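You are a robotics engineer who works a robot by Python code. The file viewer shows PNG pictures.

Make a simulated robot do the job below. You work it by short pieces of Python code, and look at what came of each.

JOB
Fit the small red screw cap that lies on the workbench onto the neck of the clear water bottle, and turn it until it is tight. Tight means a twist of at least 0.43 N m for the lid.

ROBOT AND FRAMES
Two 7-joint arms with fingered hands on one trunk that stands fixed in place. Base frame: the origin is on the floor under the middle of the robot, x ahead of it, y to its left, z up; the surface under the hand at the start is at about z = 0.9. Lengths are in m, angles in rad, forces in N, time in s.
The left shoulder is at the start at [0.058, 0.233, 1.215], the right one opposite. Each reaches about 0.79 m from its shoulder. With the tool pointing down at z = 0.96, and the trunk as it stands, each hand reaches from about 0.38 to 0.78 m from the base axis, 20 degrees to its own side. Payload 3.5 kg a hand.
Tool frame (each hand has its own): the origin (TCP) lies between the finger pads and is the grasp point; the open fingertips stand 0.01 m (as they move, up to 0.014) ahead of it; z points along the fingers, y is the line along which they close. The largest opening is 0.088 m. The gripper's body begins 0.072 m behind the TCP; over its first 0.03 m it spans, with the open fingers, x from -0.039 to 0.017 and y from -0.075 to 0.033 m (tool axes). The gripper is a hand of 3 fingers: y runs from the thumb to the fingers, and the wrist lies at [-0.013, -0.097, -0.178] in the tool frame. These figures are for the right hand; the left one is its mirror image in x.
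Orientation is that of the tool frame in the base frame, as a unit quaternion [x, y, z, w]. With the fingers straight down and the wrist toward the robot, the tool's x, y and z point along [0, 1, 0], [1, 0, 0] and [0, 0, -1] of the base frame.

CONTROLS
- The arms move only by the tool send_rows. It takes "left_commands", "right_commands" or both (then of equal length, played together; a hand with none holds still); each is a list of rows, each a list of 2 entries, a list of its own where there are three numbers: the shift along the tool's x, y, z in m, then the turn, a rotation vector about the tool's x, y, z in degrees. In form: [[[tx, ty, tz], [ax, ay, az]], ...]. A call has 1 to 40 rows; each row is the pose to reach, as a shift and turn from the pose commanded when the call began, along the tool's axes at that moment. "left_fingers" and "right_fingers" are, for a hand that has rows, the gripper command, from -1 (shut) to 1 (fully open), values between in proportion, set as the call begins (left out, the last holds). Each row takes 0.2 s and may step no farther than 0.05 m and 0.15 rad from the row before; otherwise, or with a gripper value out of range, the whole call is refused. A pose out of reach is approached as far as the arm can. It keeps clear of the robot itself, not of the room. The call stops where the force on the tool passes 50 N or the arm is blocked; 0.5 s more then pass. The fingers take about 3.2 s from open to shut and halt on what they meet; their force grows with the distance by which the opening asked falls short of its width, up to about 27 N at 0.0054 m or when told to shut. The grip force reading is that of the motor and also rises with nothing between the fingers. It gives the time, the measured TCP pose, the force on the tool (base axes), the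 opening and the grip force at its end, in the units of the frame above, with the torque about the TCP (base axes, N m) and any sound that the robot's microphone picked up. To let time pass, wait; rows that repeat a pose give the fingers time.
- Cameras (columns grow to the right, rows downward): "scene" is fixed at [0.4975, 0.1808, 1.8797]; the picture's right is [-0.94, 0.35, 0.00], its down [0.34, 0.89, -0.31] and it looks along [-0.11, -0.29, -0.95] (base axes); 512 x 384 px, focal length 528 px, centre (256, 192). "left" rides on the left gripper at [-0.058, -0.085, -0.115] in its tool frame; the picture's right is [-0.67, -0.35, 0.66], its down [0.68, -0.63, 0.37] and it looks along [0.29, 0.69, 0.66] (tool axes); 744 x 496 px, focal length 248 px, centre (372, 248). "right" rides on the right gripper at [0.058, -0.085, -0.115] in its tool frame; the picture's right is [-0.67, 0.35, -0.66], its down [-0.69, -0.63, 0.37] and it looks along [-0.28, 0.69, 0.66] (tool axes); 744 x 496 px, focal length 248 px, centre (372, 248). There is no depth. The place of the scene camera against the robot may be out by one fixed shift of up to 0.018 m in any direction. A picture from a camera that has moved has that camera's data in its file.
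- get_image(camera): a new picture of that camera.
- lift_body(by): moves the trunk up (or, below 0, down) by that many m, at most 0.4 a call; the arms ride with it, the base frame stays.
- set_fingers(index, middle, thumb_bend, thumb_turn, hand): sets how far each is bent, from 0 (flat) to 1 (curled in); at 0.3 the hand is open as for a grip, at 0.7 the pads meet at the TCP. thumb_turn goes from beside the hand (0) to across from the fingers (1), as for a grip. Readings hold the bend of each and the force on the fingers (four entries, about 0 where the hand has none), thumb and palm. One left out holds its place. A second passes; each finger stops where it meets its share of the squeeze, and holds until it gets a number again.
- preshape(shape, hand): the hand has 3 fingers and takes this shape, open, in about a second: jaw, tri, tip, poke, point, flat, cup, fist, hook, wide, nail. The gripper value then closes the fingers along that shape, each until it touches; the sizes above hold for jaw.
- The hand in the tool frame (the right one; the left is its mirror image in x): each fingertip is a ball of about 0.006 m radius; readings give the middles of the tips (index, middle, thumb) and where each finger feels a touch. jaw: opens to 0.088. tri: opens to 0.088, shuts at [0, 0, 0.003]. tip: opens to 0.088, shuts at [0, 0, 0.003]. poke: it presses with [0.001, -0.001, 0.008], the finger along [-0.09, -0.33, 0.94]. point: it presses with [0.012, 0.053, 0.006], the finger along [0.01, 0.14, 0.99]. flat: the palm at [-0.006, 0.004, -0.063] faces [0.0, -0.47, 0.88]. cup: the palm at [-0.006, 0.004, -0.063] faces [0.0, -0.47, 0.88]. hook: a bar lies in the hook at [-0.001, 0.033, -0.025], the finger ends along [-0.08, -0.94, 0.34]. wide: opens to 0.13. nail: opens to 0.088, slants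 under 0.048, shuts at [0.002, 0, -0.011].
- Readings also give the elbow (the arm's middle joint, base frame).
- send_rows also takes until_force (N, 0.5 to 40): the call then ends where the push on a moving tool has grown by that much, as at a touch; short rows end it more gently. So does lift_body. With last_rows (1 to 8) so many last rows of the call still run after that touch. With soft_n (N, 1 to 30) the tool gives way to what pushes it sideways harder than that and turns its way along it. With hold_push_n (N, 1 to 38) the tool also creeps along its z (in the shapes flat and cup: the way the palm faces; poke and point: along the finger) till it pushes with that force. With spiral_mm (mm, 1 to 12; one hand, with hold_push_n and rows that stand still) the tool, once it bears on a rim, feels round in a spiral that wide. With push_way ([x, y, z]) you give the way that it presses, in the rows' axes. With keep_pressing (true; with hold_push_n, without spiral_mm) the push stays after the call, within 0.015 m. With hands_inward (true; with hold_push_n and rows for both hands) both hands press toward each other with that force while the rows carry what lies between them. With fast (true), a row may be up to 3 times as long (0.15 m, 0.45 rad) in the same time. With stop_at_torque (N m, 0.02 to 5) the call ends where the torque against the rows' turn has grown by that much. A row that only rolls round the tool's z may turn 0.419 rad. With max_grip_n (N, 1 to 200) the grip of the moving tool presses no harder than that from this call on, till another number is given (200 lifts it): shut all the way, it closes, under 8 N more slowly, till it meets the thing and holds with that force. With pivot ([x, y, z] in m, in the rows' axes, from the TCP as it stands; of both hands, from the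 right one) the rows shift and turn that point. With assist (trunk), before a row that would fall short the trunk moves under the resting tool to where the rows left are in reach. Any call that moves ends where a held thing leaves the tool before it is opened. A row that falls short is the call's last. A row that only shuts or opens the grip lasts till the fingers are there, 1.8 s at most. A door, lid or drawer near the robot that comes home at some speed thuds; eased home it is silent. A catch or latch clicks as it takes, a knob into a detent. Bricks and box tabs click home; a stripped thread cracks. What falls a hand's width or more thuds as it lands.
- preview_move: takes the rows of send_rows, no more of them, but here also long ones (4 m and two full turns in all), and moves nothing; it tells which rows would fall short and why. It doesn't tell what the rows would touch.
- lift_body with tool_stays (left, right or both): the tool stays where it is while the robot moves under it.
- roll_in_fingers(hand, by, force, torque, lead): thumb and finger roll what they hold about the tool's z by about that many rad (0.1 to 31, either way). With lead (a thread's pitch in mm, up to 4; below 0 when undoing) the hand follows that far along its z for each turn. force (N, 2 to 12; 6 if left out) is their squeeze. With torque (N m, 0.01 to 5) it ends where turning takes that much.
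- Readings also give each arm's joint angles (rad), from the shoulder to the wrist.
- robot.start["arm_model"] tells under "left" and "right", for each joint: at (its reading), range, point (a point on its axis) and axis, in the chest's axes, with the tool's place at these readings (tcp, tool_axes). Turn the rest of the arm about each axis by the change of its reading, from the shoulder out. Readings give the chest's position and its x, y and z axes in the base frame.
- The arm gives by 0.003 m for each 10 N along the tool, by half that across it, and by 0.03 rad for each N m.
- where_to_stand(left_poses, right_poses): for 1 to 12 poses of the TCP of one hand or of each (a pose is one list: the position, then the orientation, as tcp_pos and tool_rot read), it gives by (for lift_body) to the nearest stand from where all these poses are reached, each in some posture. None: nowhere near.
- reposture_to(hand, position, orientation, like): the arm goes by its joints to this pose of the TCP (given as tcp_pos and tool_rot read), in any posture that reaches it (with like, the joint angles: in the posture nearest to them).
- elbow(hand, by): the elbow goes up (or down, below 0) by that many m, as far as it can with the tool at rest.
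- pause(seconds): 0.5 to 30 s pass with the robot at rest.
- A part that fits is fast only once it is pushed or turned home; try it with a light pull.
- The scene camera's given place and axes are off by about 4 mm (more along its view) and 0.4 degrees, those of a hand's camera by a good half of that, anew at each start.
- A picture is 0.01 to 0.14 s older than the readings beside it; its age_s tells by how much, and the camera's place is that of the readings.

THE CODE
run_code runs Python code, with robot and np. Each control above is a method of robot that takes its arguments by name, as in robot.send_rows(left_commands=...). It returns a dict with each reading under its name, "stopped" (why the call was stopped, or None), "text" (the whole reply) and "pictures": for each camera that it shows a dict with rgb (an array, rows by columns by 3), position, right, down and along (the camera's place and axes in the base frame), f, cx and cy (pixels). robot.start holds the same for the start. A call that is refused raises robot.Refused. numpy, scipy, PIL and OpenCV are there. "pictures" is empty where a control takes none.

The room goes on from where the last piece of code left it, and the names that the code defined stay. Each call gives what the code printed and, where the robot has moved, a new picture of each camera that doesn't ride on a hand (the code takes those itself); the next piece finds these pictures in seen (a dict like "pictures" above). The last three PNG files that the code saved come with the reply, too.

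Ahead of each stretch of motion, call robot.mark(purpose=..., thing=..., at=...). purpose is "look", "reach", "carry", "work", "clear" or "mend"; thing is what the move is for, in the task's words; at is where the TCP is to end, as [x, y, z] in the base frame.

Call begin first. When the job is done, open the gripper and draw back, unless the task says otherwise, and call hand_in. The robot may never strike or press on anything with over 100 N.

Request:
begin()

```text
The code runs in /workdir/runs/start0.
clock: 0.0
left_tcp_pos: [0.5188, 0.166, 1.2899]
left_tool_rot: [0.708, 0.707, -0.001, -0.001]
left_force: [0.7, 1.0, 0.3]
left_ft_torque: [-0.01, 0.01, 0.02]
left_gripper_width: 0.0877
left_finger_force: 0.1
left_shape: jaw
left_bend: [0.3, 0.3, 0.3, 0.97]
left_finger forces: [0.1, 0.0, 0.0, 0.0, 0.0, 0.0]
left_fingertips: [[-0.0042, 0.0486, 0.0016], [0.0087, 0.0495, 0.0025], [-0.0003, -0.0499, 0.0007]]
left_joint angles: [1.876, 1.08, -0.983, 1.634, 2.131, -2.08, 1.662]
left_elbow: [0.284, 0.3925, 1.3372]
right_tcp_pos: [0.4341, -0.1733, 1.2813]
right_tool_rot: [0.707, 0.707, 0.0, -0.001]
right_force: [0.4, 0.0, -0.5]
right_ft_torque: [-0.03, 0.01, 0.0]
right_gripper_width: 0.0877
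right_finger_force: 0.1
right_shape: jaw
right_bend: [0.3, 0.3, 0.3, 0.97]
right_finger forces: [0.0, 0.0, 0.0, 0.0, 0.0, 0.0]
right_fingertips: [[0.0048, 0.049, 0.0021], [-0.0092, 0.0507, 0.0034], [0.0002, -0.0502, 0.0007]]
right_joint angles: [2.093, 1.323, -1.21, 1.977, -2.117, 1.932, -2.621]
right_elbow: [0.2204, -0.4356, 1.3713]
trunk travel left (down, up): [-0.271, 0.184]
chest position: [0.0011, -0.0009, 1.1939]
chest axes: [[0.9956, 0.0, -0.0937], [0.0, 1.0, 0.0001], [0.0937, -0.0001, 0.9956]]
at 0 s; pictures: scene
```

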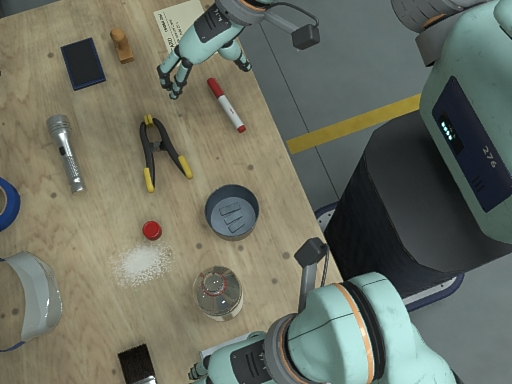

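```python
from PIL import Image
import json
print(robot.start.keys())
print(json.dumps(robot.start['arm_model'],default=str))
P={}
for c in ['scene','left','right']:
    r=robot.get_image(camera=c)
    p=r['pictures'][c];P[c]=p
    print(c,{k:v for k,v in p.items() if k!='rgb'})
    im=Image.fromarray(p['rgb'])
    if c=='scene': im=im.resize((1536,1152),Image.LANCZOS)
    else: im=im.resize((1488,992),Image.LANCZOS)
    im.save(c+'.png')
```

```text
dict_keys(['stopped', 'text', 'clock', 'left_tcp_pos', 'left_tool_rot', 'left_force', 'left_ft_torque', 'left_gripper_width', 'left_finger_force', 'left_shape', 'left_bend', 'left_finger forces', 'left_fingertips', 'left_joint angles', 'left_elbow', 'right_tcp_pos', 'right_tool_rot', 'right_force', 'right_ft_torque', 'right_gripper_width', 'right_finger_force', 'right_shape', 'right_bend', 'right_finger forces', 'right_fingertips', 'right_joint angles', 'right_elbow', 'trunk travel left (down, up)', 'chest position', 'chest axes', 'pictures', 'arm_model'])
{"left": {"at": [1.87693, 1.08053, -0.98175, 1.63433, 2.13175, -2.08096, 1.66138], "range": [[-1.15192, 2.96706], [-0.40143, 2.56563], [-2.56563, 2.56563], [0.03491, 2.51327], [-2.86234, 2.86234], [-2.86234, 2.86234], [-3.00197, 3.00197]], "point": [[0.0366, 0.1731, 0.001], [0.0555, 0.2329, 0.0258], [0.1166, 0.2879, 0.0632], [0.2704, 0.3939, 0.165], [0.3222, 0.336, 0.2212], [0.3893, 0.1785, 0.3133], [0.4264, 0.1785, 0.2728]], "axis": [[0.0008, -0.9554, -0.2954], [-0.304, -0.2817, 0.9101], [-0.6763, -0.609, -0.4144], [0.6255, -0.1777, -0.7597], [-0.3453, 0.8101, -0.4738], [-0.9739, 0.0774, -0.2136], [-0.6754, 0.0002, 0.7375]], "slides": [false, false, false, false, false, false, false], "tcp": [0.5027, 0.1657, 0.1456], "tool_axes": [[-0.0007, 1.0, -0.0009], [0.9954, 0.0008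, 0.0955], [0.0955, -0.0009, -0.9954]]}, "right": {"at": [2.09335, 1.32244, -1.20916, 1.97728, -2.11778, 1.93156, -2.62166], "range": [[-1.15192, 2.96706], [-0.40143, 2.56563], [-2.56563, 2.56563], [0.03491, 2.51327], [-2.86234, 2.86234], [-2.86234, 2.86234], [-3.00197, 3.00197]], "point": [[0.0366, -0.1729, 0.001], [0.0537, -0.2314, 0.0296], [0.0944, -0.2981, 0.0749], [0.2042, -0.4343, 0.1961], [0.2489, -0.3628, 0.2419], [0.306, -0.1857, 0.2981], [0.3431, -0.1857, 0.2575]], "axis": [[-0.0008, -0.9553, 0.2956], [0.5013, -0.2562, -0.8265], [0.4504, -0.7383, 0.5021], [-0.7303, 0.0188, 0.6829], [0.2937, 0.9112, 0.2889], [0.0197, 0.7516, -0.6593], [0.6749, 0.0005, -0.7379]], "slides": [false, false, false, false, false, false, false], "tcp": [0.4193, -0.1729, 0.1302], "tool_axes": [[-0.0005, 1.0, 0.0002], [0.9955, 0.0005, 0.0949], [0.0949, 0.0003, -0.9955]]}}
scene {'position': array([0.4975, 0.1808, 1.8797]), 'right': array([-0.9353,  0.3538,  0.    ]), 'down': array([ 0.3361,  0.8885, -0.3124]), 'along': array([-0.1105, -0.2922, -0.95  ]), 'f': 527.5, 'cx': 256.0, 'cy': 192.0, 'age_s': 0.065}
left {'position': array([0.4316, 0.1081, 1.4057]), 'right': array([-0.3475, -0.671 , -0.655 ]), 'down': array([-0.6315,  0.6839, -0.3655]), 'along': array([ 0.6932,  0.2867, -0.6614]), 'f': 248.2, 'cx': 372.0, 'cy': 248.0, 'age_s': 0.016}
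right {'position': array([ 0.3491, -0.1151,  1.3975]), 'right': array([ 0.3507, -0.6689,  0.6554]), 'down': array([-0.6301, -0.6863, -0.3632]), 'along': array([ 0.6928, -0.2856, -0.6621]), 'f': 248.2, 'cx': 372.0, 'cy': 248.0, 'age_s': 0.021}
at 0 s; pictures: scene.png, left.png, right.png
```

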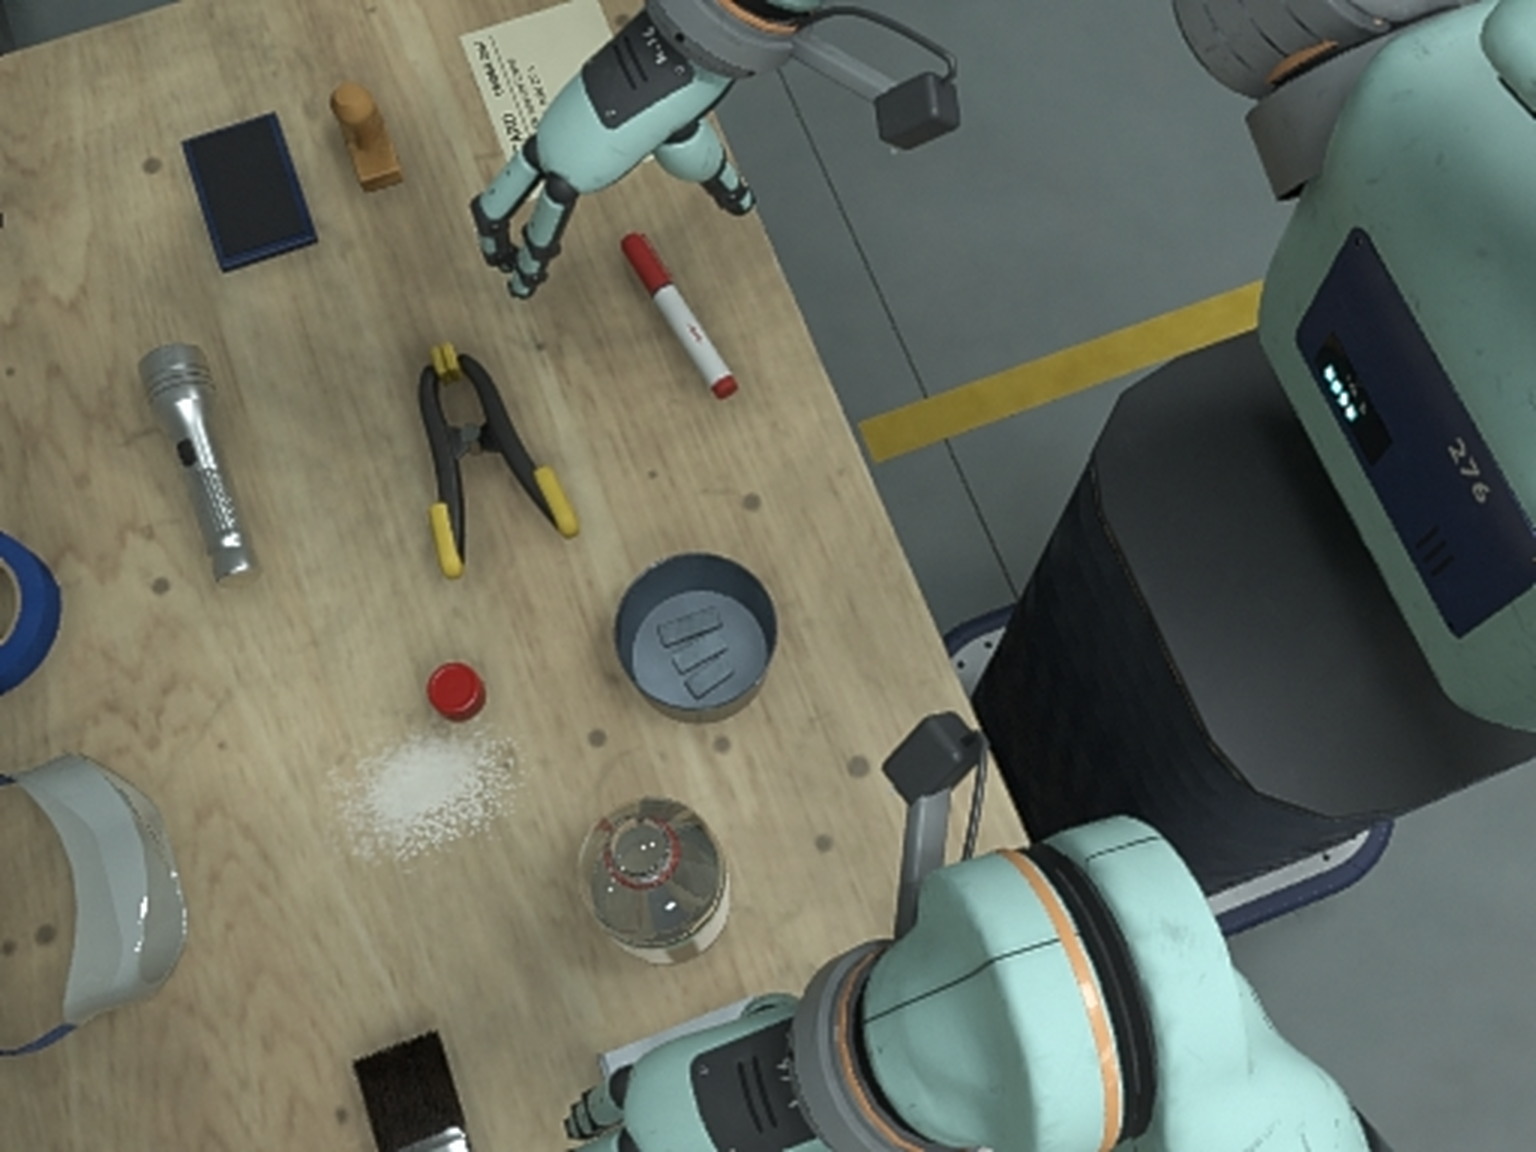

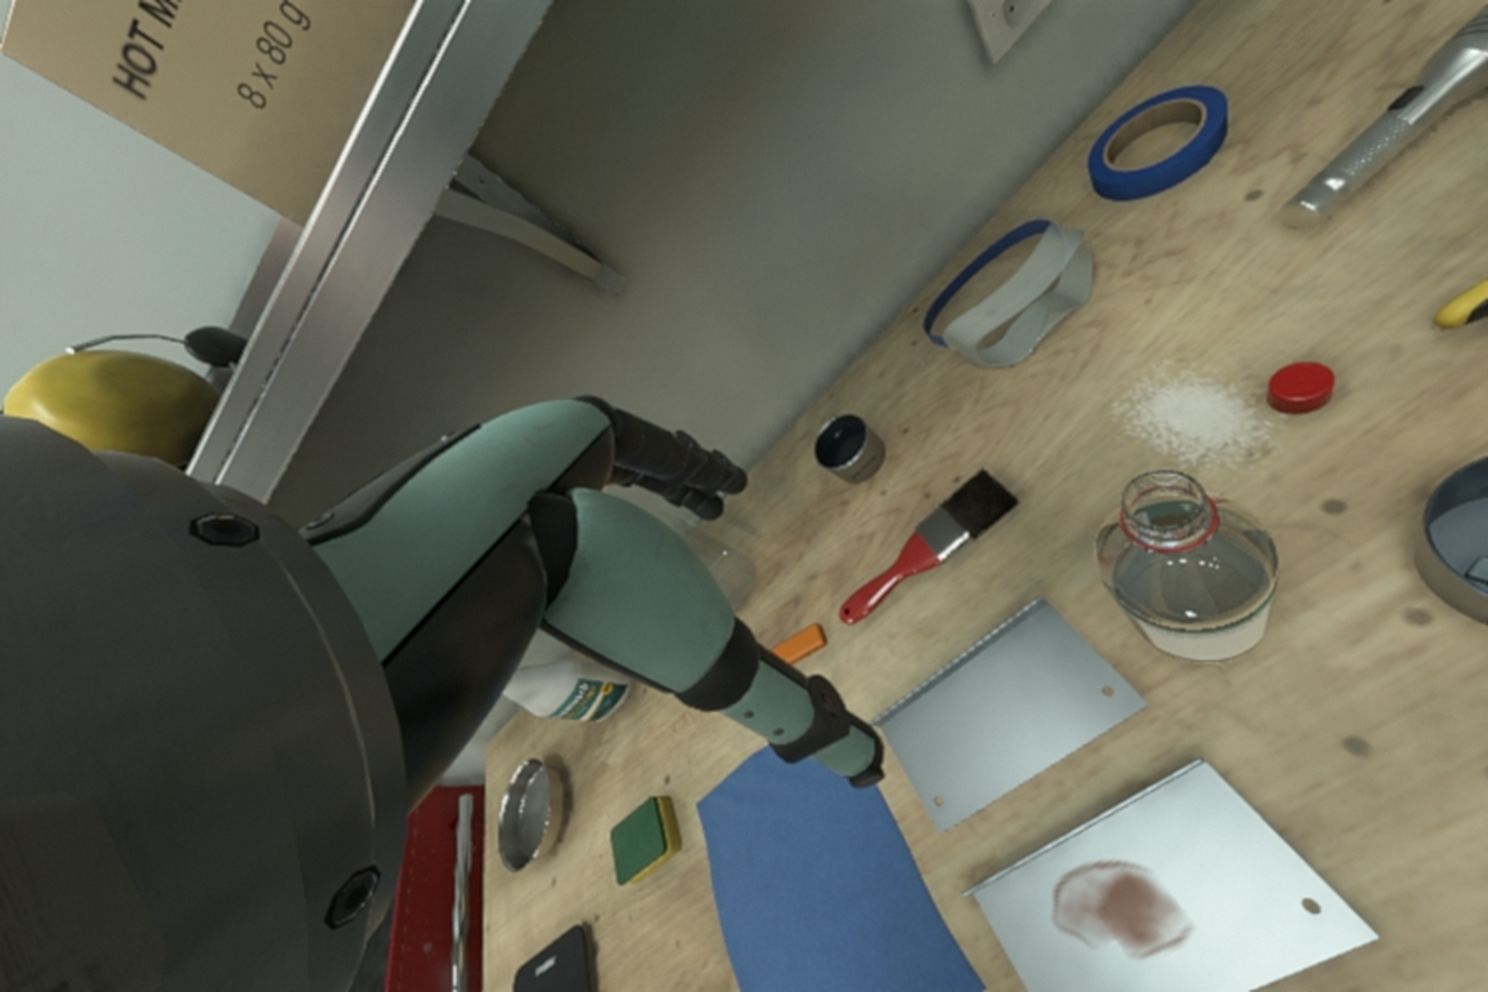

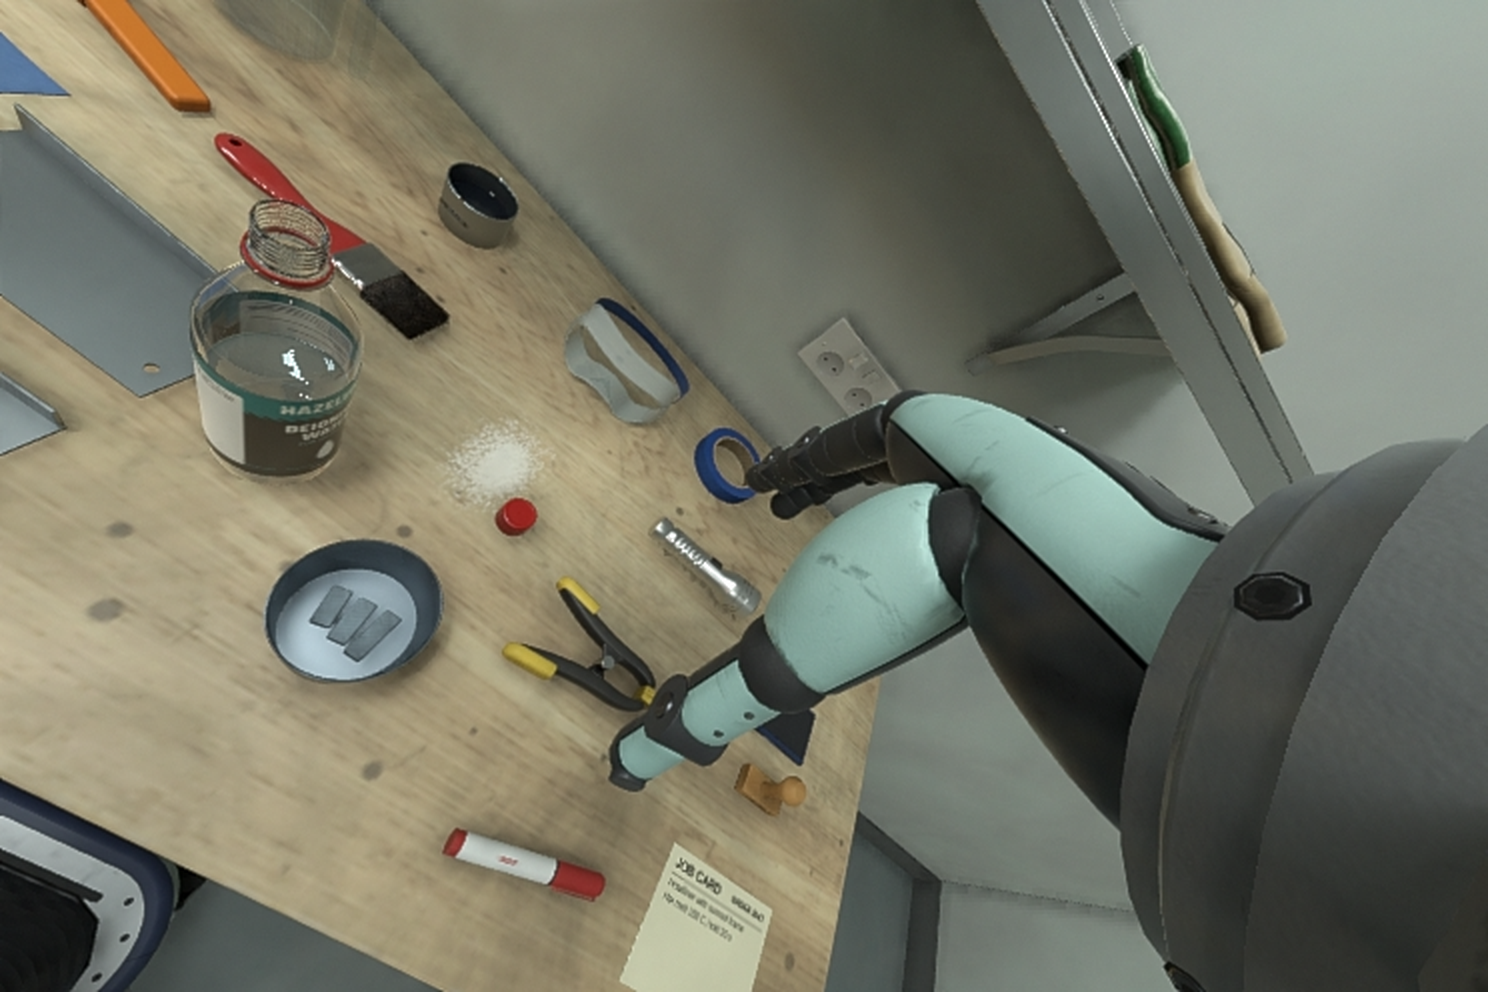

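```python
import cv2
from scipy.spatial.transform import Rotation as Rot
from PIL import ImageDraw
def ray(p,u,v):
    d=p['along']+p['right']*(u-p['cx'])/p['f']+p['down']*(v-p['cy'])/p['f']
    return np.array(p['position']),d/np.linalg.norm(d)
def proj(p,X):
    X=np.asarray(X)-p['position']
    z=X@p['along']
    return np.stack([p['cx']+p['f']*(X@p['right'])/z,p['cy']+p['f']*(X@p['down'])/z],-1)
def tri(obs):
    A=np.zeros((3,3));b=np.zeros(3)
    for p,u,v in obs:
        o,d=ray(p,u,v);M=np.eye(3)-np.outer(d,d);A+=M;b+=M@o
    X=np.linalg.solve(A,b)
    return X,[np.round(proj(p,X)-[u,v],1) for p,u,v in obs]
def onz(p,u,v,z):
    o,d=ray(p,u,v);return o+d*(z-o[2])/d[2]
def crop(p,u0,v0,u1,v1,s,curves=(),grid=10):
    im=Image.fromarray(p['rgb']).crop((u0,v0,u1,v1)).resize(((u1-u0)*s,(v1-v0)*s),Image.BICUBIC)
    d=ImageDraw.Draw(im)
    if grid:
        for u in range((u0//grid+1)*grid,u1,grid):
            d.line([((u-u0)*s,0),((u-u0)*s,8)],fill='yellow');d.text(((u-u0)*s+2,8),str(u),fill='yellow')
        for v in range((v0//grid+1)*grid,v1,grid):
            d.line([(0,(v-v0)*s),(8,(v-v0)*s)],fill='yellow');d.text((10,(v-v0)*s-4),str(v),fill='yellow')
    for X,col in curves:
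        uv=(proj(p,X)-[u0,v0])*s
        for a in uv.reshape(-1,2): d.ellipse([a[0]-1,a[1]-1,a[0]+1,a[1]+1],fill=col)
    return im
def circ(c,r,n=48):
    t=np.linspace(0,2*np.pi,n,endpoint=False)
    return np.array(c)+r*np.stack([np.cos(t),np.sin(t),0*t],1)
P0=dict(P)
crop(P['scene'],130,205,260,335,8).save('a.png')
crop(P['left'],535,170,685,340,7).save('b.png')
crop(P['right'],85,90,285,280,6).save('c.png')
print(tri([(P['scene'],152,229.5),(P['left'],651,191),(P['right'],258.5,257)]))
print(tri([(P['scene'],213,283),(P['left'],582,249),(P['right'],145,113)]))
print(tri([(P['left'],651,191),(P['right'],258.5,257)]))
print(tri([(P['left'],582,249),(P['right'],145,113)]))
```

```text
(array([ 0.59353403, -0.11564969,  0.92919124]), [array([-0.9, -2. ]), array([-1.6,  1.6]), array([-0.8, -0.5])])
(array([0.51656578, 0.05242405, 1.14510097]), [array([-2.5, -3.4]), array([-4.2,  3.1]), array([-3.8, -0.9])])
(array([ 0.59303861, -0.11737369,  0.93122497]), [array([0.1, 0.1]), array([ 0.1, -0.1])])
(array([0.51610297, 0.04895933, 1.1480261 ]), [array([-0.4, -0.6]), array([-0.7,  0.1])])
at 0 s; pictures: a.png, b.png, c.png
```

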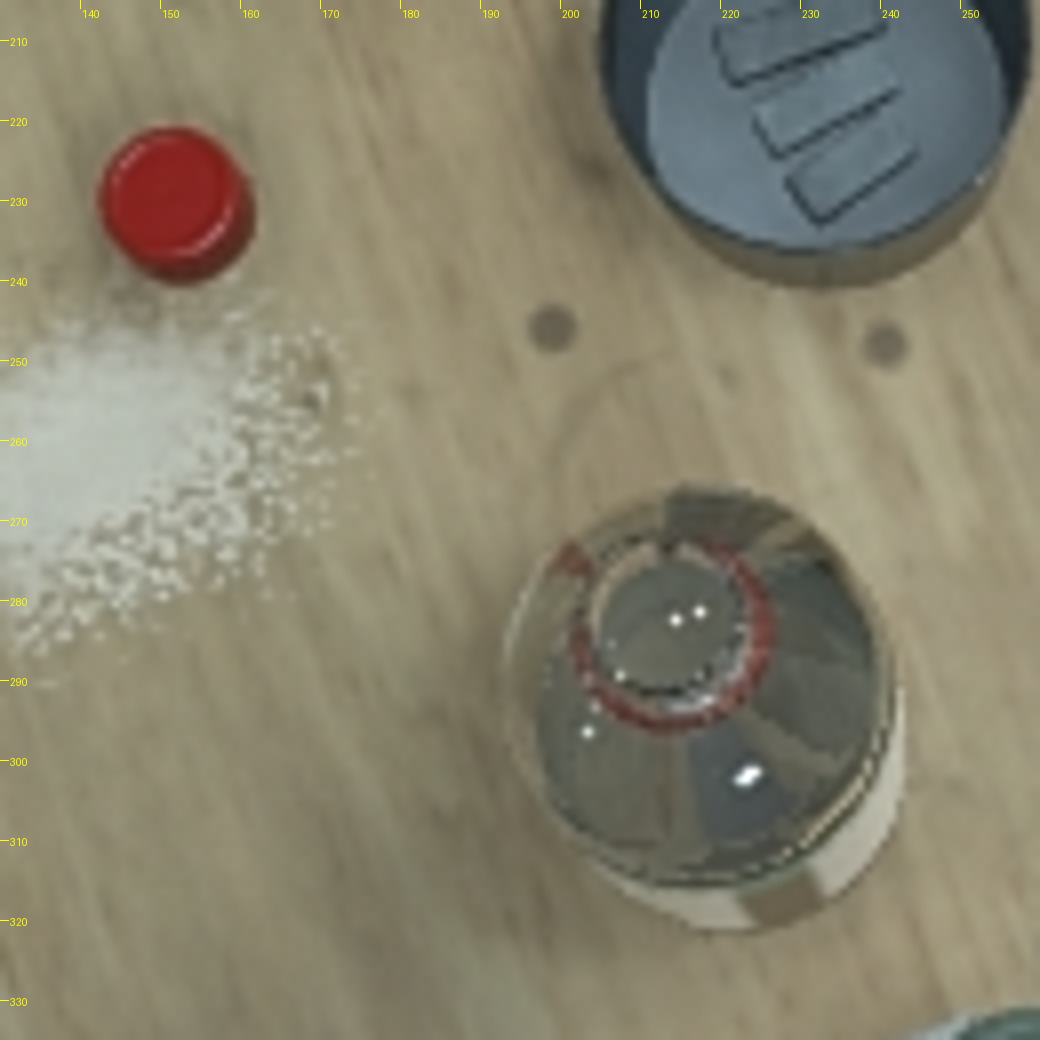

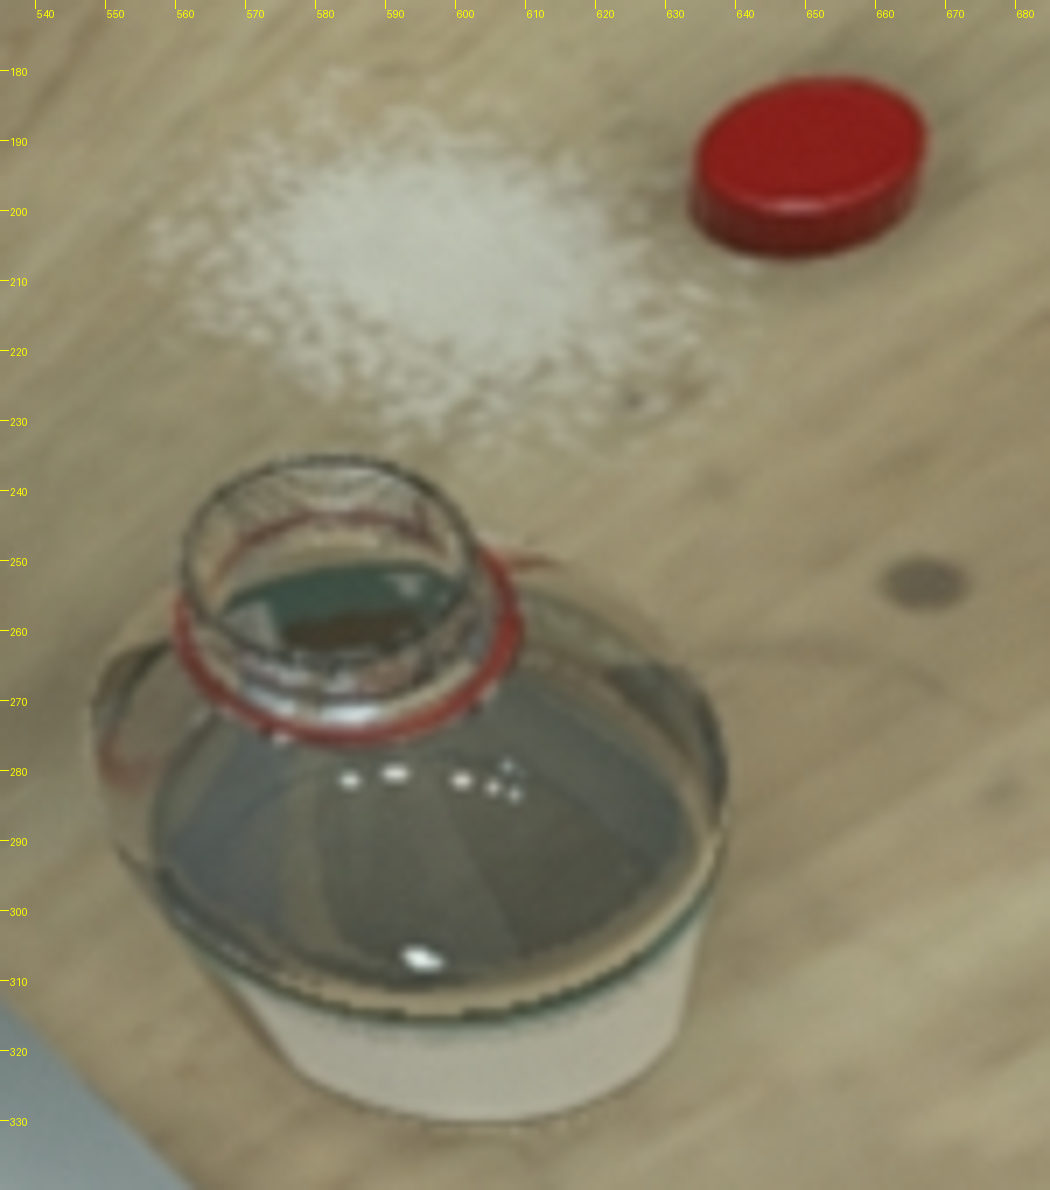

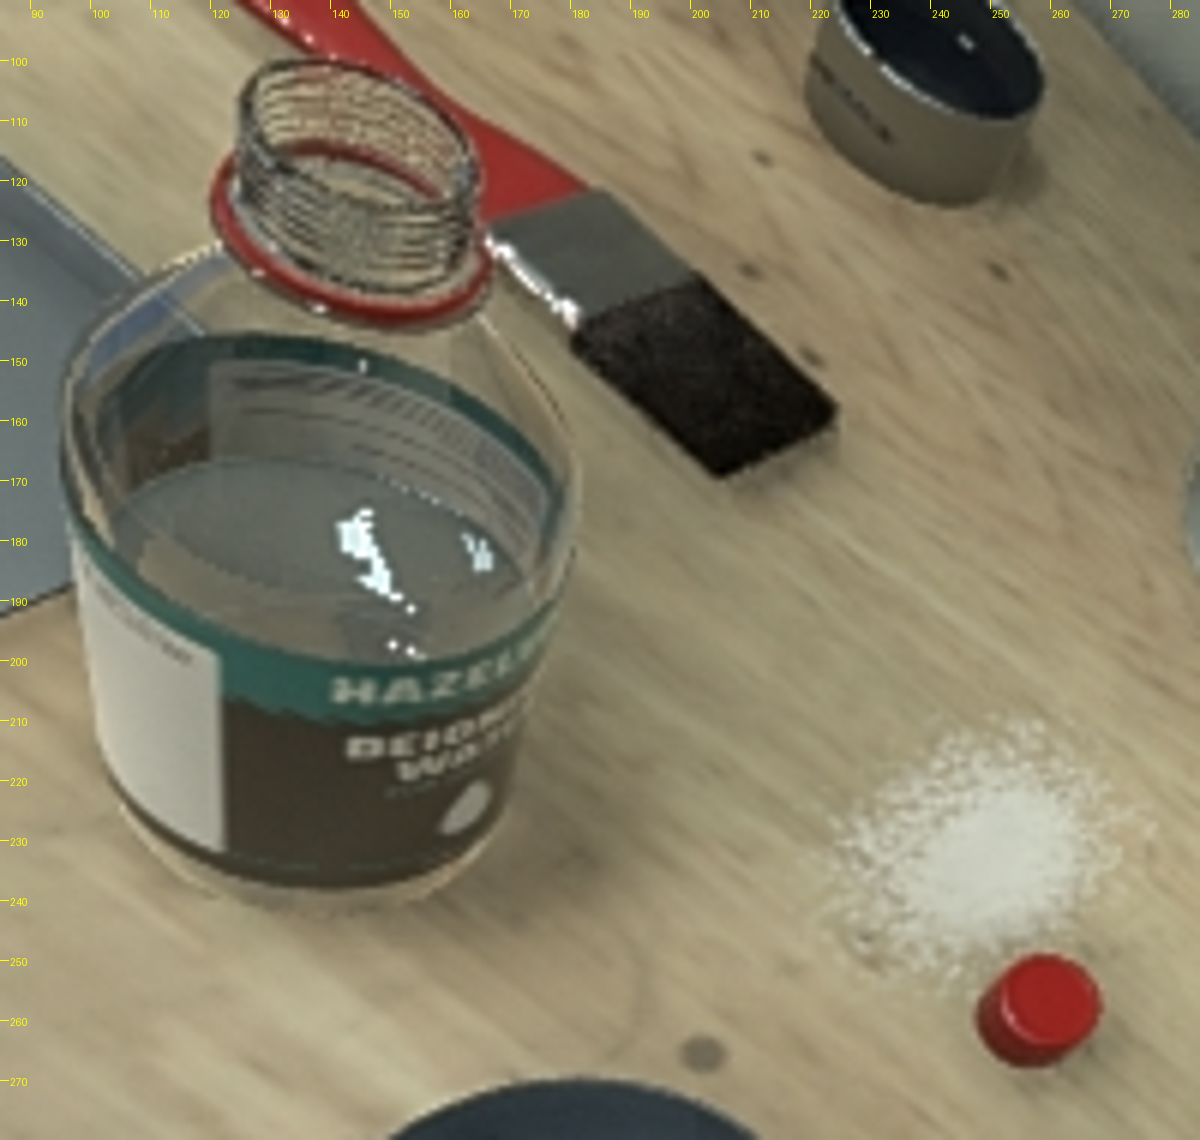

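```python
S,L,R=P['scene'],P['left'],P['right']
print('knotA',tri([(L,667,253.3),(R,202.3,265.6)]))
print('knotC',tri([(L,677.7,373),(R,60,265)]))
print('hole',tri([(L,553.8,345.8),(R,76,184.3)]))
print('sheetcorner',tri([(L,573.5,351.8),(R,70.5,198.5)]))
print('cap',tri([(L,651,190.3),(R,260,256.4)]))
print('mouth',tri([(L,582,250),(R,145,113)]))
from scipy.optimize import least_squares
def fitc(obs,x0):
    def f(x):
        o=[]
        for p,pts in obs:
            uv=proj(p,circ(x[:3],x[3],1440))
            for a in pts: o.append(np.min(np.linalg.norm(uv-a,axis=1)))
        return np.array(o)
    def g(x):
        o=[]
        for p,pts in obs:
            for a in pts: o.append(np.linalg.norm(onz(p,a[0],a[1],x[2])[:2]-x[:2])-x[3])
        return np.array(o)*1000
    s=least_squares(g,x0)
    return np.round(s.x,4),np.round(s.fun,1)
def cc(pts,u0,v0,s): return np.array(pts)/s+[u0,v0]
mL=cc([(180,560),(215,495),(270,462),(330,455),(400,468),(455,510),(478,560),(455,620),(400,655),(330,668),(260,655),(205,620)],535,170,7)
mR=cc([(238,105),(255,72),(300,58),(360,63),(420,88),(465,130),(482,175),(465,205),(420,216),(360,208),(300,185),(255,150)],85,90,6)
print(fitc([(L,mL),(R,mR)],[0.516,0.05,1.147,0.015]))
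lL=cc([(165,895),(220,955),(310,1005),(440,1025),(560,1005),(660,950),(710,890)],535,170,7)
lR=cc([(72,525),(130,592),(220,640),(330,663),(440,658),(520,630),(560,595),(260,332),(170,340),(400,365),(510,435)],85,90,6)
print(fitc([(L,lL),(R,lR)],[0.516,0.05,1.07,0.035]))
cL=cc([(696,165),(720,115),(770,85),(830,76),(890,90),(926,135),(900,180),(850,203),(800,210),(730,198)],535,170,7)
cR=cc([(1000,990),(1015,962),(1050,954),(1085,968),(1102,1003),(1088,1033),(1055,1043),(1017,1027)],85,90,6)
print(fitc([(L,cL),(R,cR)],[0.593,-0.117,0.93,0.016]))
```

```text
knotA (array([ 0.52356621, -0.06207164,  0.91015787]), [array([-0.4, -0.5]), array([-0.5,  0.2])])
knotC (array([0.41614267, 0.04926547, 0.90934481]), [array([-0.3, -0.4]), array([-0.5,  0.1])])
hole (array([0.50529084, 0.13269869, 0.91170903]), [array([-0.3, -0.5]), array([-0.8,  0.1])])
sheetcorner (array([0.48624367, 0.11814637, 0.91099105]), [array([-0.3, -0.5]), array([-0.7,  0.1])])
cap (array([ 0.59435165, -0.11820221,  0.93240931]), [array([-0.3, -0.4]), array([-0.4,  0.2])])
mouth (array([0.51600861, 0.04933358, 1.14752417]), [array([-0.6, -1. ]), array([-1.2,  0.2])])
(array([0.5168, 0.0497, 1.1474, 0.0142]), array([-0.8, -1.4, -1.1, -1.3, -1. , -0.7,  0.3,  1. ,  1. ,  0.8,  0.2,
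       -0.3, -1.1, -1. , -0.3,  1. ,  1.8,  1.4,  1.2,  0.9,  0.2, -0.3,
       -0.2, -0.4]))
(array([0.5156, 0.0487, 1.0482, 0.0379]), array([-1.6, -0. ,  1.1,  0.8,  0.1, -0.5, -0.8, -0.5,  0.3,  0.3, -0.4,
       -0.5,  0.4,  1.2,  0.5,  0.3, -0.1, -0.6]))
(array([ 0.5953, -0.1183,  0.9309,  0.0158]), array([ 0.1, -1.2, -0.7, -0.5, -0.5,  0.6,  1.3,  1. ,  0.6,  0.3, -1. ,
       -0.3,  0.1,  1.2,  1.3,  0.4, -0.9, -1.7]))
at 0 s; pictures: none, as the robot has not moved
```

```python
print('wall',onz(L,500,106,0.91),onz(L,400,208,0.91),onz(R,250,75,0.91),onz(R,350,182,0.91))
def slope(p,u,v):
    o,d=ray(p,u,v);return np.round(o,3),np.round(d/d[0],4)
print('shelf lower',slope(L,275,2),slope(L,135,250),slope(R,489,2),slope(R,630,250))
print('shelf upper',slope(L,208,2),slope(L,95,235),slope(R,541,2),slope(R,655,235))
print('bracket',slope(L,310,142),slope(L,218,105),slope(L,235,80),slope(R,487,181),slope(R,585,173))
print('tin',tri([(S,232,210),(R,177,305)]), 'clamp',onz(R,283,292,0.92),onz(R,254,326,0.92))
print('sheets',[np.round(onz(L,u/2,v/2,0.91),3) for u,v in [(1147,703),(1040,602),(875,722),(943,832),(1200,762),(1378,938),(970,892)]])
AM=robot.start['arm_model']
CP=np.array(robot.start['chest position']);CA=np.array(robot.start['chest axes']).T
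def fk(h,q,CP=CP,CA=CA):
    m=AM[h];Rm=np.eye(3);t=np.zeros(3);pts=[];axs=[]
    for i in range(7):
        p=np.array(m['point'][i]);a=np.array(m['axis'][i]);a=a/np.linalg.norm(a)
        pts.append(CP+CA@(Rm@p+t));axs.append(CA@Rm@a)
        Ri=Rot.from_rotvec(a*(q[i]-m['at'][i])).as_matrix()
        t=t+Rm@(p-Ri@p);Rm=Rm@Ri
    return CP+CA@(Rm@np.array(m['tcp'])+t),CA@Rm@np.array(m['tool_axes']).T,np.array(pts),np.array(axs)
for h in ['left','right']:
    p,Rm,pts,axs=fk(h,AM[h]['at']);print(h,np.round(p,4));print(np.round(pts,3));print(np.round((pts[-2:]-p)@Rm,3),np.round(axs[-1]@Rm,3))
def Rdown(yaw): # yaw ccw from above, deg
    return Rot.from_euler('z',yaw,degrees=True)*Rot.from_matrix(np.array([[0,1,0],[1,0,0],[0,0,-1]]).T)
def Rside(yaw): # left hand; z along -Y turned ccw by yaw
    return Rot.from_euler('z',yaw,degrees=True)*Rot.from_matrix(np.array([[0,0,-1],[1,0,0],[0,-1,0]]).T)
for yaw in range(-90,181,30):
    a=robot.where_to_stand(right_poses=[[0.516,0.049,1.145]+list(Rdown(yaw).as_quat())])
    b=robot.where_to_stand(right_poses=[[0.595,-0.118,0.922]+list(Rdown(yaw).as_quat())])
    print(yaw,a['text'],'|',b['text'])
for yaw in [-20,0,20,40]:
    print(yaw,robot.where_to_stand(left_poses=[[0.516,0.04,1.035]+list(Rside(yaw).as_quat())])['text'])
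```

```text
wall [ 0.98075502 -0.17461767  0.91      ] [0.9854766  0.18196195 0.91      ] [0.98897245 0.23267536 0.91      ] [ 0.99736687 -0.14934992  0.91      ]
shelf lower (array([0.432, 0.108, 1.406]), array([ 1.    , -0.0886, -0.0297])) (array([0.432, 0.108, 1.406]), array([ 1.    ,  0.9147, -0.0381])) (array([ 0.349, -0.115,  1.398]), array([1.    , 0.0535, 0.0046])) (array([ 0.349, -0.115,  1.398]), array([ 1.    , -0.9374,  0.0154]))
shelf upper (array([0.432, 0.108, 1.406]), array([1.    , 0.0337, 0.0863])) (array([0.432, 0.108, 1.406]), array([1.    , 0.8974, 0.0797])) (array([ 0.349, -0.115,  1.398]), array([ 1.    , -0.0391,  0.0926])) (array([ 0.349, -0.115,  1.398]), array([ 1.    , -0.8993,  0.0926]))
bracket (array([0.432, 0.108, 1.406]), array([ 1.    ,  0.1546, -0.3255])) (array([0.432, 0.108, 1.406]), array([ 1.    ,  0.2428, -0.0349])) (array([0.432, 0.108, 1.406]), array([ 1.    ,  0.1479, -0.04  ])) (array([ 0.349, -0.115,  1.398]), array([ 1.    , -0.4001, -0.2539])) (array([ 0.349, -0.115,  1.398]), array([ 1.    , -0.5508,  0.0085]))
tin (array([ 0.44369711, -0.08613156,  0.9582739 ]), [array([-0.3, -0.1]), array([-0.4,  0.1])]) clamp [ 0.57523233 -0.19823874  0.92      ] [ 0.49309729 -0.19554481  0.92      ]
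sheets [array([0.486, 0.118, 0.91 ]), array([0.586, 0.122, 0.91 ]), array([0.587, 0.317, 0.91 ]), array([0.485, 0.311, 0.91 ]), array([0.444, 0.121, 0.91 ]), array([0.347, 0.119, 0.91 ]), array([0.444, 0.317, 0.91 ])]
left [0.5152 0.1648 1.2918]
[[0.038 0.172 1.191]
 [0.059 0.232 1.214]
 [0.123 0.287 1.246]
 [0.286 0.393 1.333]
 [0.343 0.335 1.384]
 [0.418 0.178 1.469]
 [0.451 0.178 1.426]]
[[ 0.013 -0.097 -0.178]
 [ 0.013 -0.064 -0.134]] [ 0.    -0.602 -0.799]
right [ 0.4308 -0.1738  1.2842]
[[ 0.038 -0.174  1.191]
 [ 0.057 -0.232  1.218]
 [ 0.102 -0.299  1.26 ]
 [ 0.223 -0.435  1.37 ]
 [ 0.272 -0.364  1.411]
 [ 0.334 -0.187  1.462]
 [ 0.367 -0.187  1.418]]
[[-0.013 -0.097 -0.178]
 [-0.013 -0.064 -0.134]] [0.    0.602 0.799]
-90 by: None | by: -0.2
-60 by: 0.1 | by: -0.2
-30 by: 0.0 | by: -0.1
0 by: 0.0 | by: 0.0
30 by: 0.0 | by: -0.1
60 by: 0.0 | by: -0.1
90 by: 0.0 | by: -0.2
120 by: None | by: -0.2
150 by: None | by: -0.2
180 by: None | by: None
-20 by: 0.0
0 by: 0.0
20 by: 0.0
40 by: 0.0
at 0 s; pictures: scene
```

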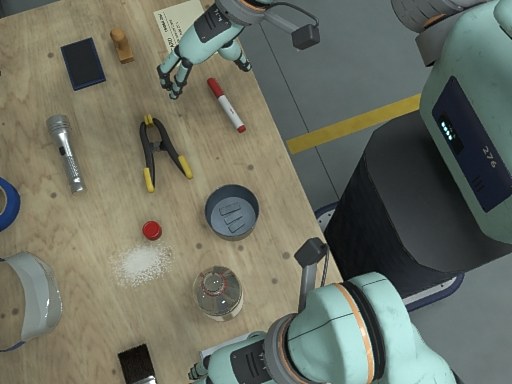

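```python
from scipy.spatial.transform import Slerp
last=robot.start
def pose(h,r=None):
    r=r or last
    return np.array(r[h+'_tcp_pos']),Rot.from_quat(r[h+'_tool_rot'])
def rows_from(p0,R0,poses):
    return [[[float(x) for x in R0.inv().apply(np.array(p)-p0)],[float(x) for x in (R0.inv()*Rr).as_rotvec(degrees=True)]] for p,Rr in poses]
def ease(n):
    t=np.arange(1,n+1)/n
    return 0.35*t+0.65*(0.5-0.5*np.cos(np.pi*t))
def bez(ctrl,s):
    c=[np.array(x,float) for x in ctrl]
    while len(c)>1: c=[(1-s)*a+s*b for a,b in zip(c[:-1],c[1:])]
    return c[0]
def path(ctrl,Ra,Rb,n):
    sl=Slerp([0,1],Rot.concatenate([Ra,Rb]))
    return [(bez(ctrl,s),sl(min(1,s))) for s in ease(n)]
pl,Rl=pose('left');pr,Rr=pose('right')
N=16
lp=path([pl,[0.517,0.20,1.12],[0.516,0.135,1.04]],Rl,Rside(0),N)
rp=path([pr,[0.585,-0.135,1.17],[0.595,-0.118,0.975]],Rr,Rdown(0),N)
print(robot.preview_move(left_commands=rows_from(pl,Rl,lp),right_commands=rows_from(pr,Rr,rp))['text'])
LG=([0.516,0.041,1.035],Rside(0))
seq=[rp[7],rp[-1],([0.595,-0.118,0.918],Rdown(0)),([0.58,-0.10,1.18],Rdown(45)),([0.516,0.049,1.18],Rdown(90))]+[([0.516,0.049,1.145],Rdown(y)) for y in [90,100,110,90,75,60,45,30,15,0,-15,-30,-45,-60,-75]]
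lseq=[lp[7],lp[-1]]+[LG]*(len(seq)-2)
pv=robot.preview_move(left_commands=rows_from(pl,Rl,lseq),right_commands=rows_from(pr,Rr,seq))
print(pv['text']);print(pv.keys())
```

```text
every row is in reach
left fingertips at the last pose, as now bent (base frame): [[0.564, 0.133, 1.047], [0.565, 0.132, 1.033], [0.465, 0.133, 1.041]]
right fingertips at the last pose, as now bent (base frame): [[0.643, -0.113, 0.976], [0.644, -0.127, 0.975], [0.544, -0.118, 0.977]]
right hand would fall short: row 4, 5, 6, 7, 8, 9, 10, 11, 12, 19 (row 4: joint 7 at its end (1 is at the shoulder); short by 0.064 m and 0.209 rad; the last pose is in reach with the trunk moved by 0.1 m; with assist the robot looks for a place from which the rows are in reach)
left fingertips at the last pose, as now bent (base frame): [[0.564, 0.039, 1.042], [0.565, 0.038, 1.028], [0.465, 0.039, 1.036]]
right fingertips at the last pose, as now bent (base frame): [[0.532, 0.003, 1.146], [0.519, -0.002, 1.145], [0.502, 0.097, 1.147]]
dict_keys(['stopped', 'text', 'right hand would fall short', 'left fingertips at the last pose, as now bent (base frame)', 'right fingertips at the last pose, as now bent (base frame)', 'pictures'])
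at 0 s; pictures: scene
```

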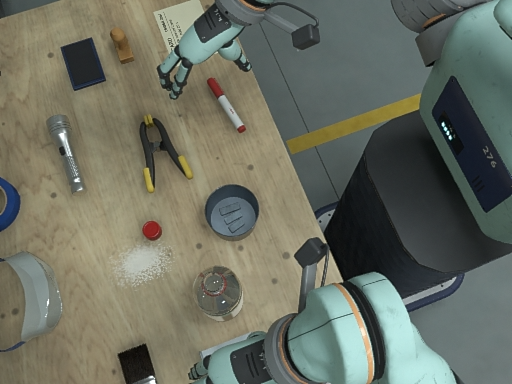

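```python
def ik(h,p,Rt,q0,w=1e-3):
    rg=np.array(AM[h]['range'])
    def f(q):
        pp,Rm,_,_=fk(h,q)
        return np.r_[pp-p,0.3*(Rot.from_matrix(Rm)*Rt.inv()).as_rotvec(),w*(q-q0)]
    s=least_squares(f,np.clip(q0,rg[:,0]+.03,rg[:,1]-.03),bounds=(rg[:,0]+.02,rg[:,1]-.02),max_nfev=60)
    return s.x,np.linalg.norm(s.fun[:6])
q0=np.array(AM['right']['at'])
for name,qs in [('same',q0),('flip',np.r_[q0[:4],q0[4]+np.pi,-q0[5],q0[6]+np.pi])]:
    for ys in [range(0,121,20),range(0,-91,-20)]:
        q=qs.copy()
        for y in ys:
            q,e=ik('right',np.array([0.516,0.049,1.145]),Rdown(y),q)
            pts=fk('right',q)[2]
            print(name,y,np.round(q,2),round(e,4),np.round(pts[3],2),np.round(pts[5],2))
for y0 in [15,20,25,30,35]:
    seq=[rp[7],rp[-1],([0.595,-0.118,0.918],Rdown(0)),([0.58,-0.10,1.18],Rdown(y0/2)),([0.516,0.049,1.18],Rdown(y0))]+[([0.516,0.049,1.145],Rdown(y)) for y in [y0,0,-20,-40,-50,-60,-65,-70]]
    lseq=[lp[7],lp[-1]]+[LG]*(len(seq)-2)
    print(y0,robot.preview_move(left_commands=rows_from(pl,Rl,lseq),right_commands=rows_from(pr,Rr,seq))['text'].split('\n')[0])
```

```text
same 0 [ 1.95  0.54 -1.36  1.53 -2.41  1.76 -2.25] 0.0 [ 0.34 -0.24  1.32] [0.42 0.04 1.32]
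same 20 [ 1.86  0.62 -1.27  1.59 -2.32  1.56 -2.51] 0.0 [ 0.35 -0.27  1.3 ] [0.43 0.   1.32]
same 40 [ 1.78  0.65 -1.18  1.56 -2.15  1.4  -2.88] 0.0 [ 0.35 -0.29  1.28] [ 0.45 -0.02  1.32]
same 60 [ 2.08  0.75 -1.66  1.64 -1.57  0.81 -2.98] 0.0352 [ 0.32 -0.29  1.36] [ 0.44 -0.04  1.31]
same 80 [ 2.15  0.78 -1.79  1.81 -1.57  0.54 -2.98] 0.1 [ 0.31 -0.3   1.37] [ 0.41 -0.04  1.28]
same 100 [ 2.31  0.73 -2.06  1.92 -1.57  0.16 -2.98] 0.1594 [ 0.29 -0.28  1.4 ] [ 0.39 -0.05  1.25]
same 120 [ 2.26  0.24 -2.53  0.75 -2.14 -1.76 -1.21] 0.0001 [ 0.32 -0.15  1.35] [ 0.58 -0.03  1.32]
same 0 [ 1.95  0.54 -1.36  1.53 -2.41  1.76 -2.25] 0.0 [ 0.34 -0.24  1.32] [0.42 0.04 1.32]
same -20 [ 2.04  0.44 -1.44  1.41 -2.44  1.97 -2.06] 0.0 [ 0.34 -0.2   1.33] [0.42 0.07 1.32]
same -40 [ 2.1   0.32 -1.52  1.22 -2.43  2.17 -1.94] 0.0 [ 0.33 -0.17  1.33] [0.43 0.1  1.32]
same -60 [ 2.15  0.19 -1.62  0.97 -2.41  2.37 -1.89] 0.0 [ 0.32 -0.12  1.33] [0.46 0.13 1.32]
same -80 [ 2.17 -0.   -1.79  0.58 -2.38  2.61 -1.98] 0.0 [ 0.3  -0.08  1.31] [0.49 0.14 1.32]
flip 0 [ 1.96  0.54 -1.37  1.53  1.82 -1.75  1.98] 0.0 [ 0.34 -0.24  1.32] [0.42 0.04 1.32]
flip 20 [ 1.84  0.61 -1.24  1.58  1.73 -1.59  1.55] 0.0 [ 0.35 -0.27  1.29] [0.43 0.   1.32]
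flip 40 [ 1.73  0.63 -1.1   1.56  1.77 -1.48  1.07] 0.0 [ 0.35 -0.29  1.26] [ 0.45 -0.02  1.32]
flip 60 [ 1.64  0.59 -0.97  1.46  1.92 -1.47  0.59] 0.0 [ 0.36 -0.29  1.24] [ 0.48 -0.04  1.32]
flip 80 [ 1.59  0.52 -0.86  1.3   2.12 -1.6   0.17] 0.0 [ 0.36 -0.27  1.22] [ 0.51 -0.05  1.32]
flip 100 [ 1.61  0.41 -0.79  1.07  2.35 -1.83 -0.17] 0.0 [ 0.36 -0.24  1.22] [ 0.55 -0.04  1.32]
flip 120 [ 1.69  0.28 -0.75  0.76  2.57 -2.15 -0.43] 0.0 [ 0.36 -0.19  1.23] [ 0.58 -0.03  1.32]
flip 0 [ 1.96  0.54 -1.37  1.53  1.82 -1.75  1.98] 0.0 [ 0.34 -0.24  1.32] [0.42 0.04 1.32]
flip -20 [ 2.09  0.45 -1.52  1.41  2.01 -1.88  2.34] 0.0 [ 0.33 -0.2   1.34] [0.42 0.07 1.32]
flip -40 [ 2.19  0.32 -1.66  1.22  2.26 -2.02  2.63] 0.0 [ 0.32 -0.16  1.36] [0.43 0.1  1.32]
flip -60 [ 2.24  0.17 -1.8   0.96  2.57 -2.19  2.89] 0.0 [ 0.3  -0.12  1.35] [0.46 0.13 1.32]
flip -80 [ 2.27  0.07 -2.04  0.77  2.84 -2.19  2.98] 0.0335 [ 0.29 -0.09  1.34] [0.49 0.12 1.32]
15 every row is in reach
20 every row is in reach
25 every row is in reach
30 every row is in reach
35 every row is in reach
at 0 s; pictures: scene
```

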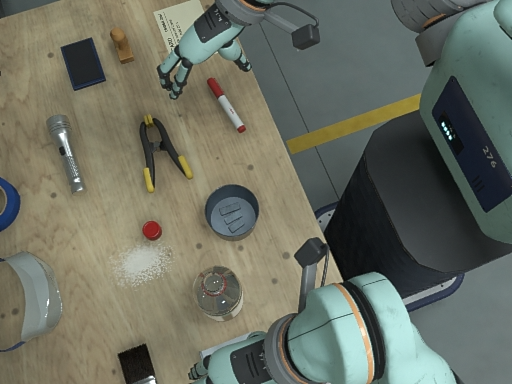

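```python
CMD={'left':pose('left',robot.start),'right':pose('right',robot.start)}
def brief(r,h):
    p,Rq=pose(h,r)
    print('t',r['clock'],'stop',r['stopped'],h,'pos',p,'F',r[h+'_force'],'T',r[h+'_ft_torque'],'w',r[h+'_gripper_width'],'gf',r[h+'_finger_force'],r[h+'_finger forces'])
def go(h,poses,fingers=None,**kw):
    global last
    p0,R0=CMD[h]
    a={h+'_commands':rows_from(p0,R0,poses)}
    if fingers is not None: a[h+'_fingers']=float(fingers)
    r=robot.send_rows(**a,**kw);last=r
    if r['stopped'] or 'hold_push_n' in kw or 'soft_n' in kw: CMD[h]=pose(h,r)
    else: CMD[h]=(np.array(poses[-1][0],float),poses[-1][1])
    brief(r,h)
    return r
def pic(c): return robot.get_image(camera=c)['pictures'][c]
def save(p,name,s=2):
    im=Image.fromarray(p['rgb']);im.resize((im.width*s,im.height*s),Image.LANCZOS).save(name)
robot.mark(purpose='reach',thing='clear water bottle',at=[0.516,0.043,1.035])
r=robot.preshape(shape='wide',hand='left')
lp=path([pl,[0.517,0.20,1.08],[0.516,0.118,1.037]],Rl,Rside(0),16)
r=go('left',lp)
print(r['text'])
P1={c:pic(c) for c in ['scene','left','right']}
save(P1['left'],'left.png');save(P1['right'],'right.png')
```

```text
t 5.1 stop None left pos [0.5169 0.1169 1.0377] F [-0.1, -0.3, 0.0] T [0.02, 0.01, 0.0] w 0.13 gf 0.0 [0.1, 0.0, 0.0, 0.0, 0.0, 0.0]
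clock: 5.1
left_tcp_pos: [0.5169, 0.1169, 1.0377]
left_tool_rot: [0.5, 0.501, -0.497, 0.502]
left_force: [-0.1, -0.3, 0.0]
left_ft_torque: [0.02, 0.01, 0.0]
left_gripper_width: 0.13
left_finger_force: 0.0
left_shape: wide
left_bend: [0.13, 0.15, 0.0, 1.0]
left_finger forces: [0.1, 0.0, 0.0, 0.0, 0.0, 0.0]
left_fingertips: [[-0.0051, 0.0699, -0.0125], [0.0085, 0.0716, -0.0119], [0.0, -0.0706, -0.0122]]
left_joint angles: [0.405, 0.716, -0.33, 1.801, 1.997, -0.518, 0.677]
left_elbow: [0.161, 0.4201, 0.9804]
right_tcp_pos: [0.4338, -0.1732, 1.2813]
right_tool_rot: [0.707, 0.707, -0.001, -0.001]
right_force: [-1.0, -0.3, 0.6]
right_ft_torque: [0.01, 0.0, 0.0]
right_gripper_width: 0.0878
right_finger_force: 0.1
right_shape: jaw
right_bend: [0.3, 0.3, 0.3, 0.97]
right_finger forces: [0.1, 0.0, 0.0, 0.1, 0.1, 0.0]
right_fingertips: [[0.0048, 0.049, 0.0021], [-0.0092, 0.0507, 0.0034], [0.0002, -0.0502, 0.0007]]
right_joint angles: [2.091, 1.323, -1.21, 1.977, -2.117, 1.93, -2.621]
right_elbow: [0.2214, -0.435, 1.3705]
left joints allow a turn about the tool's z of: [1.571, -2.094]
trunk travel left (down, up): [-0.271, 0.184]
chest position: [-0.0013, 0.0003, 1.1941]
chest axes: [[0.9957, 0.0, -0.0929], [0.0, 1.0, -0.0001], [0.0929, 0.0001, 0.9957]]
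at 5 s; pictures: scene, left.png, right.png
```

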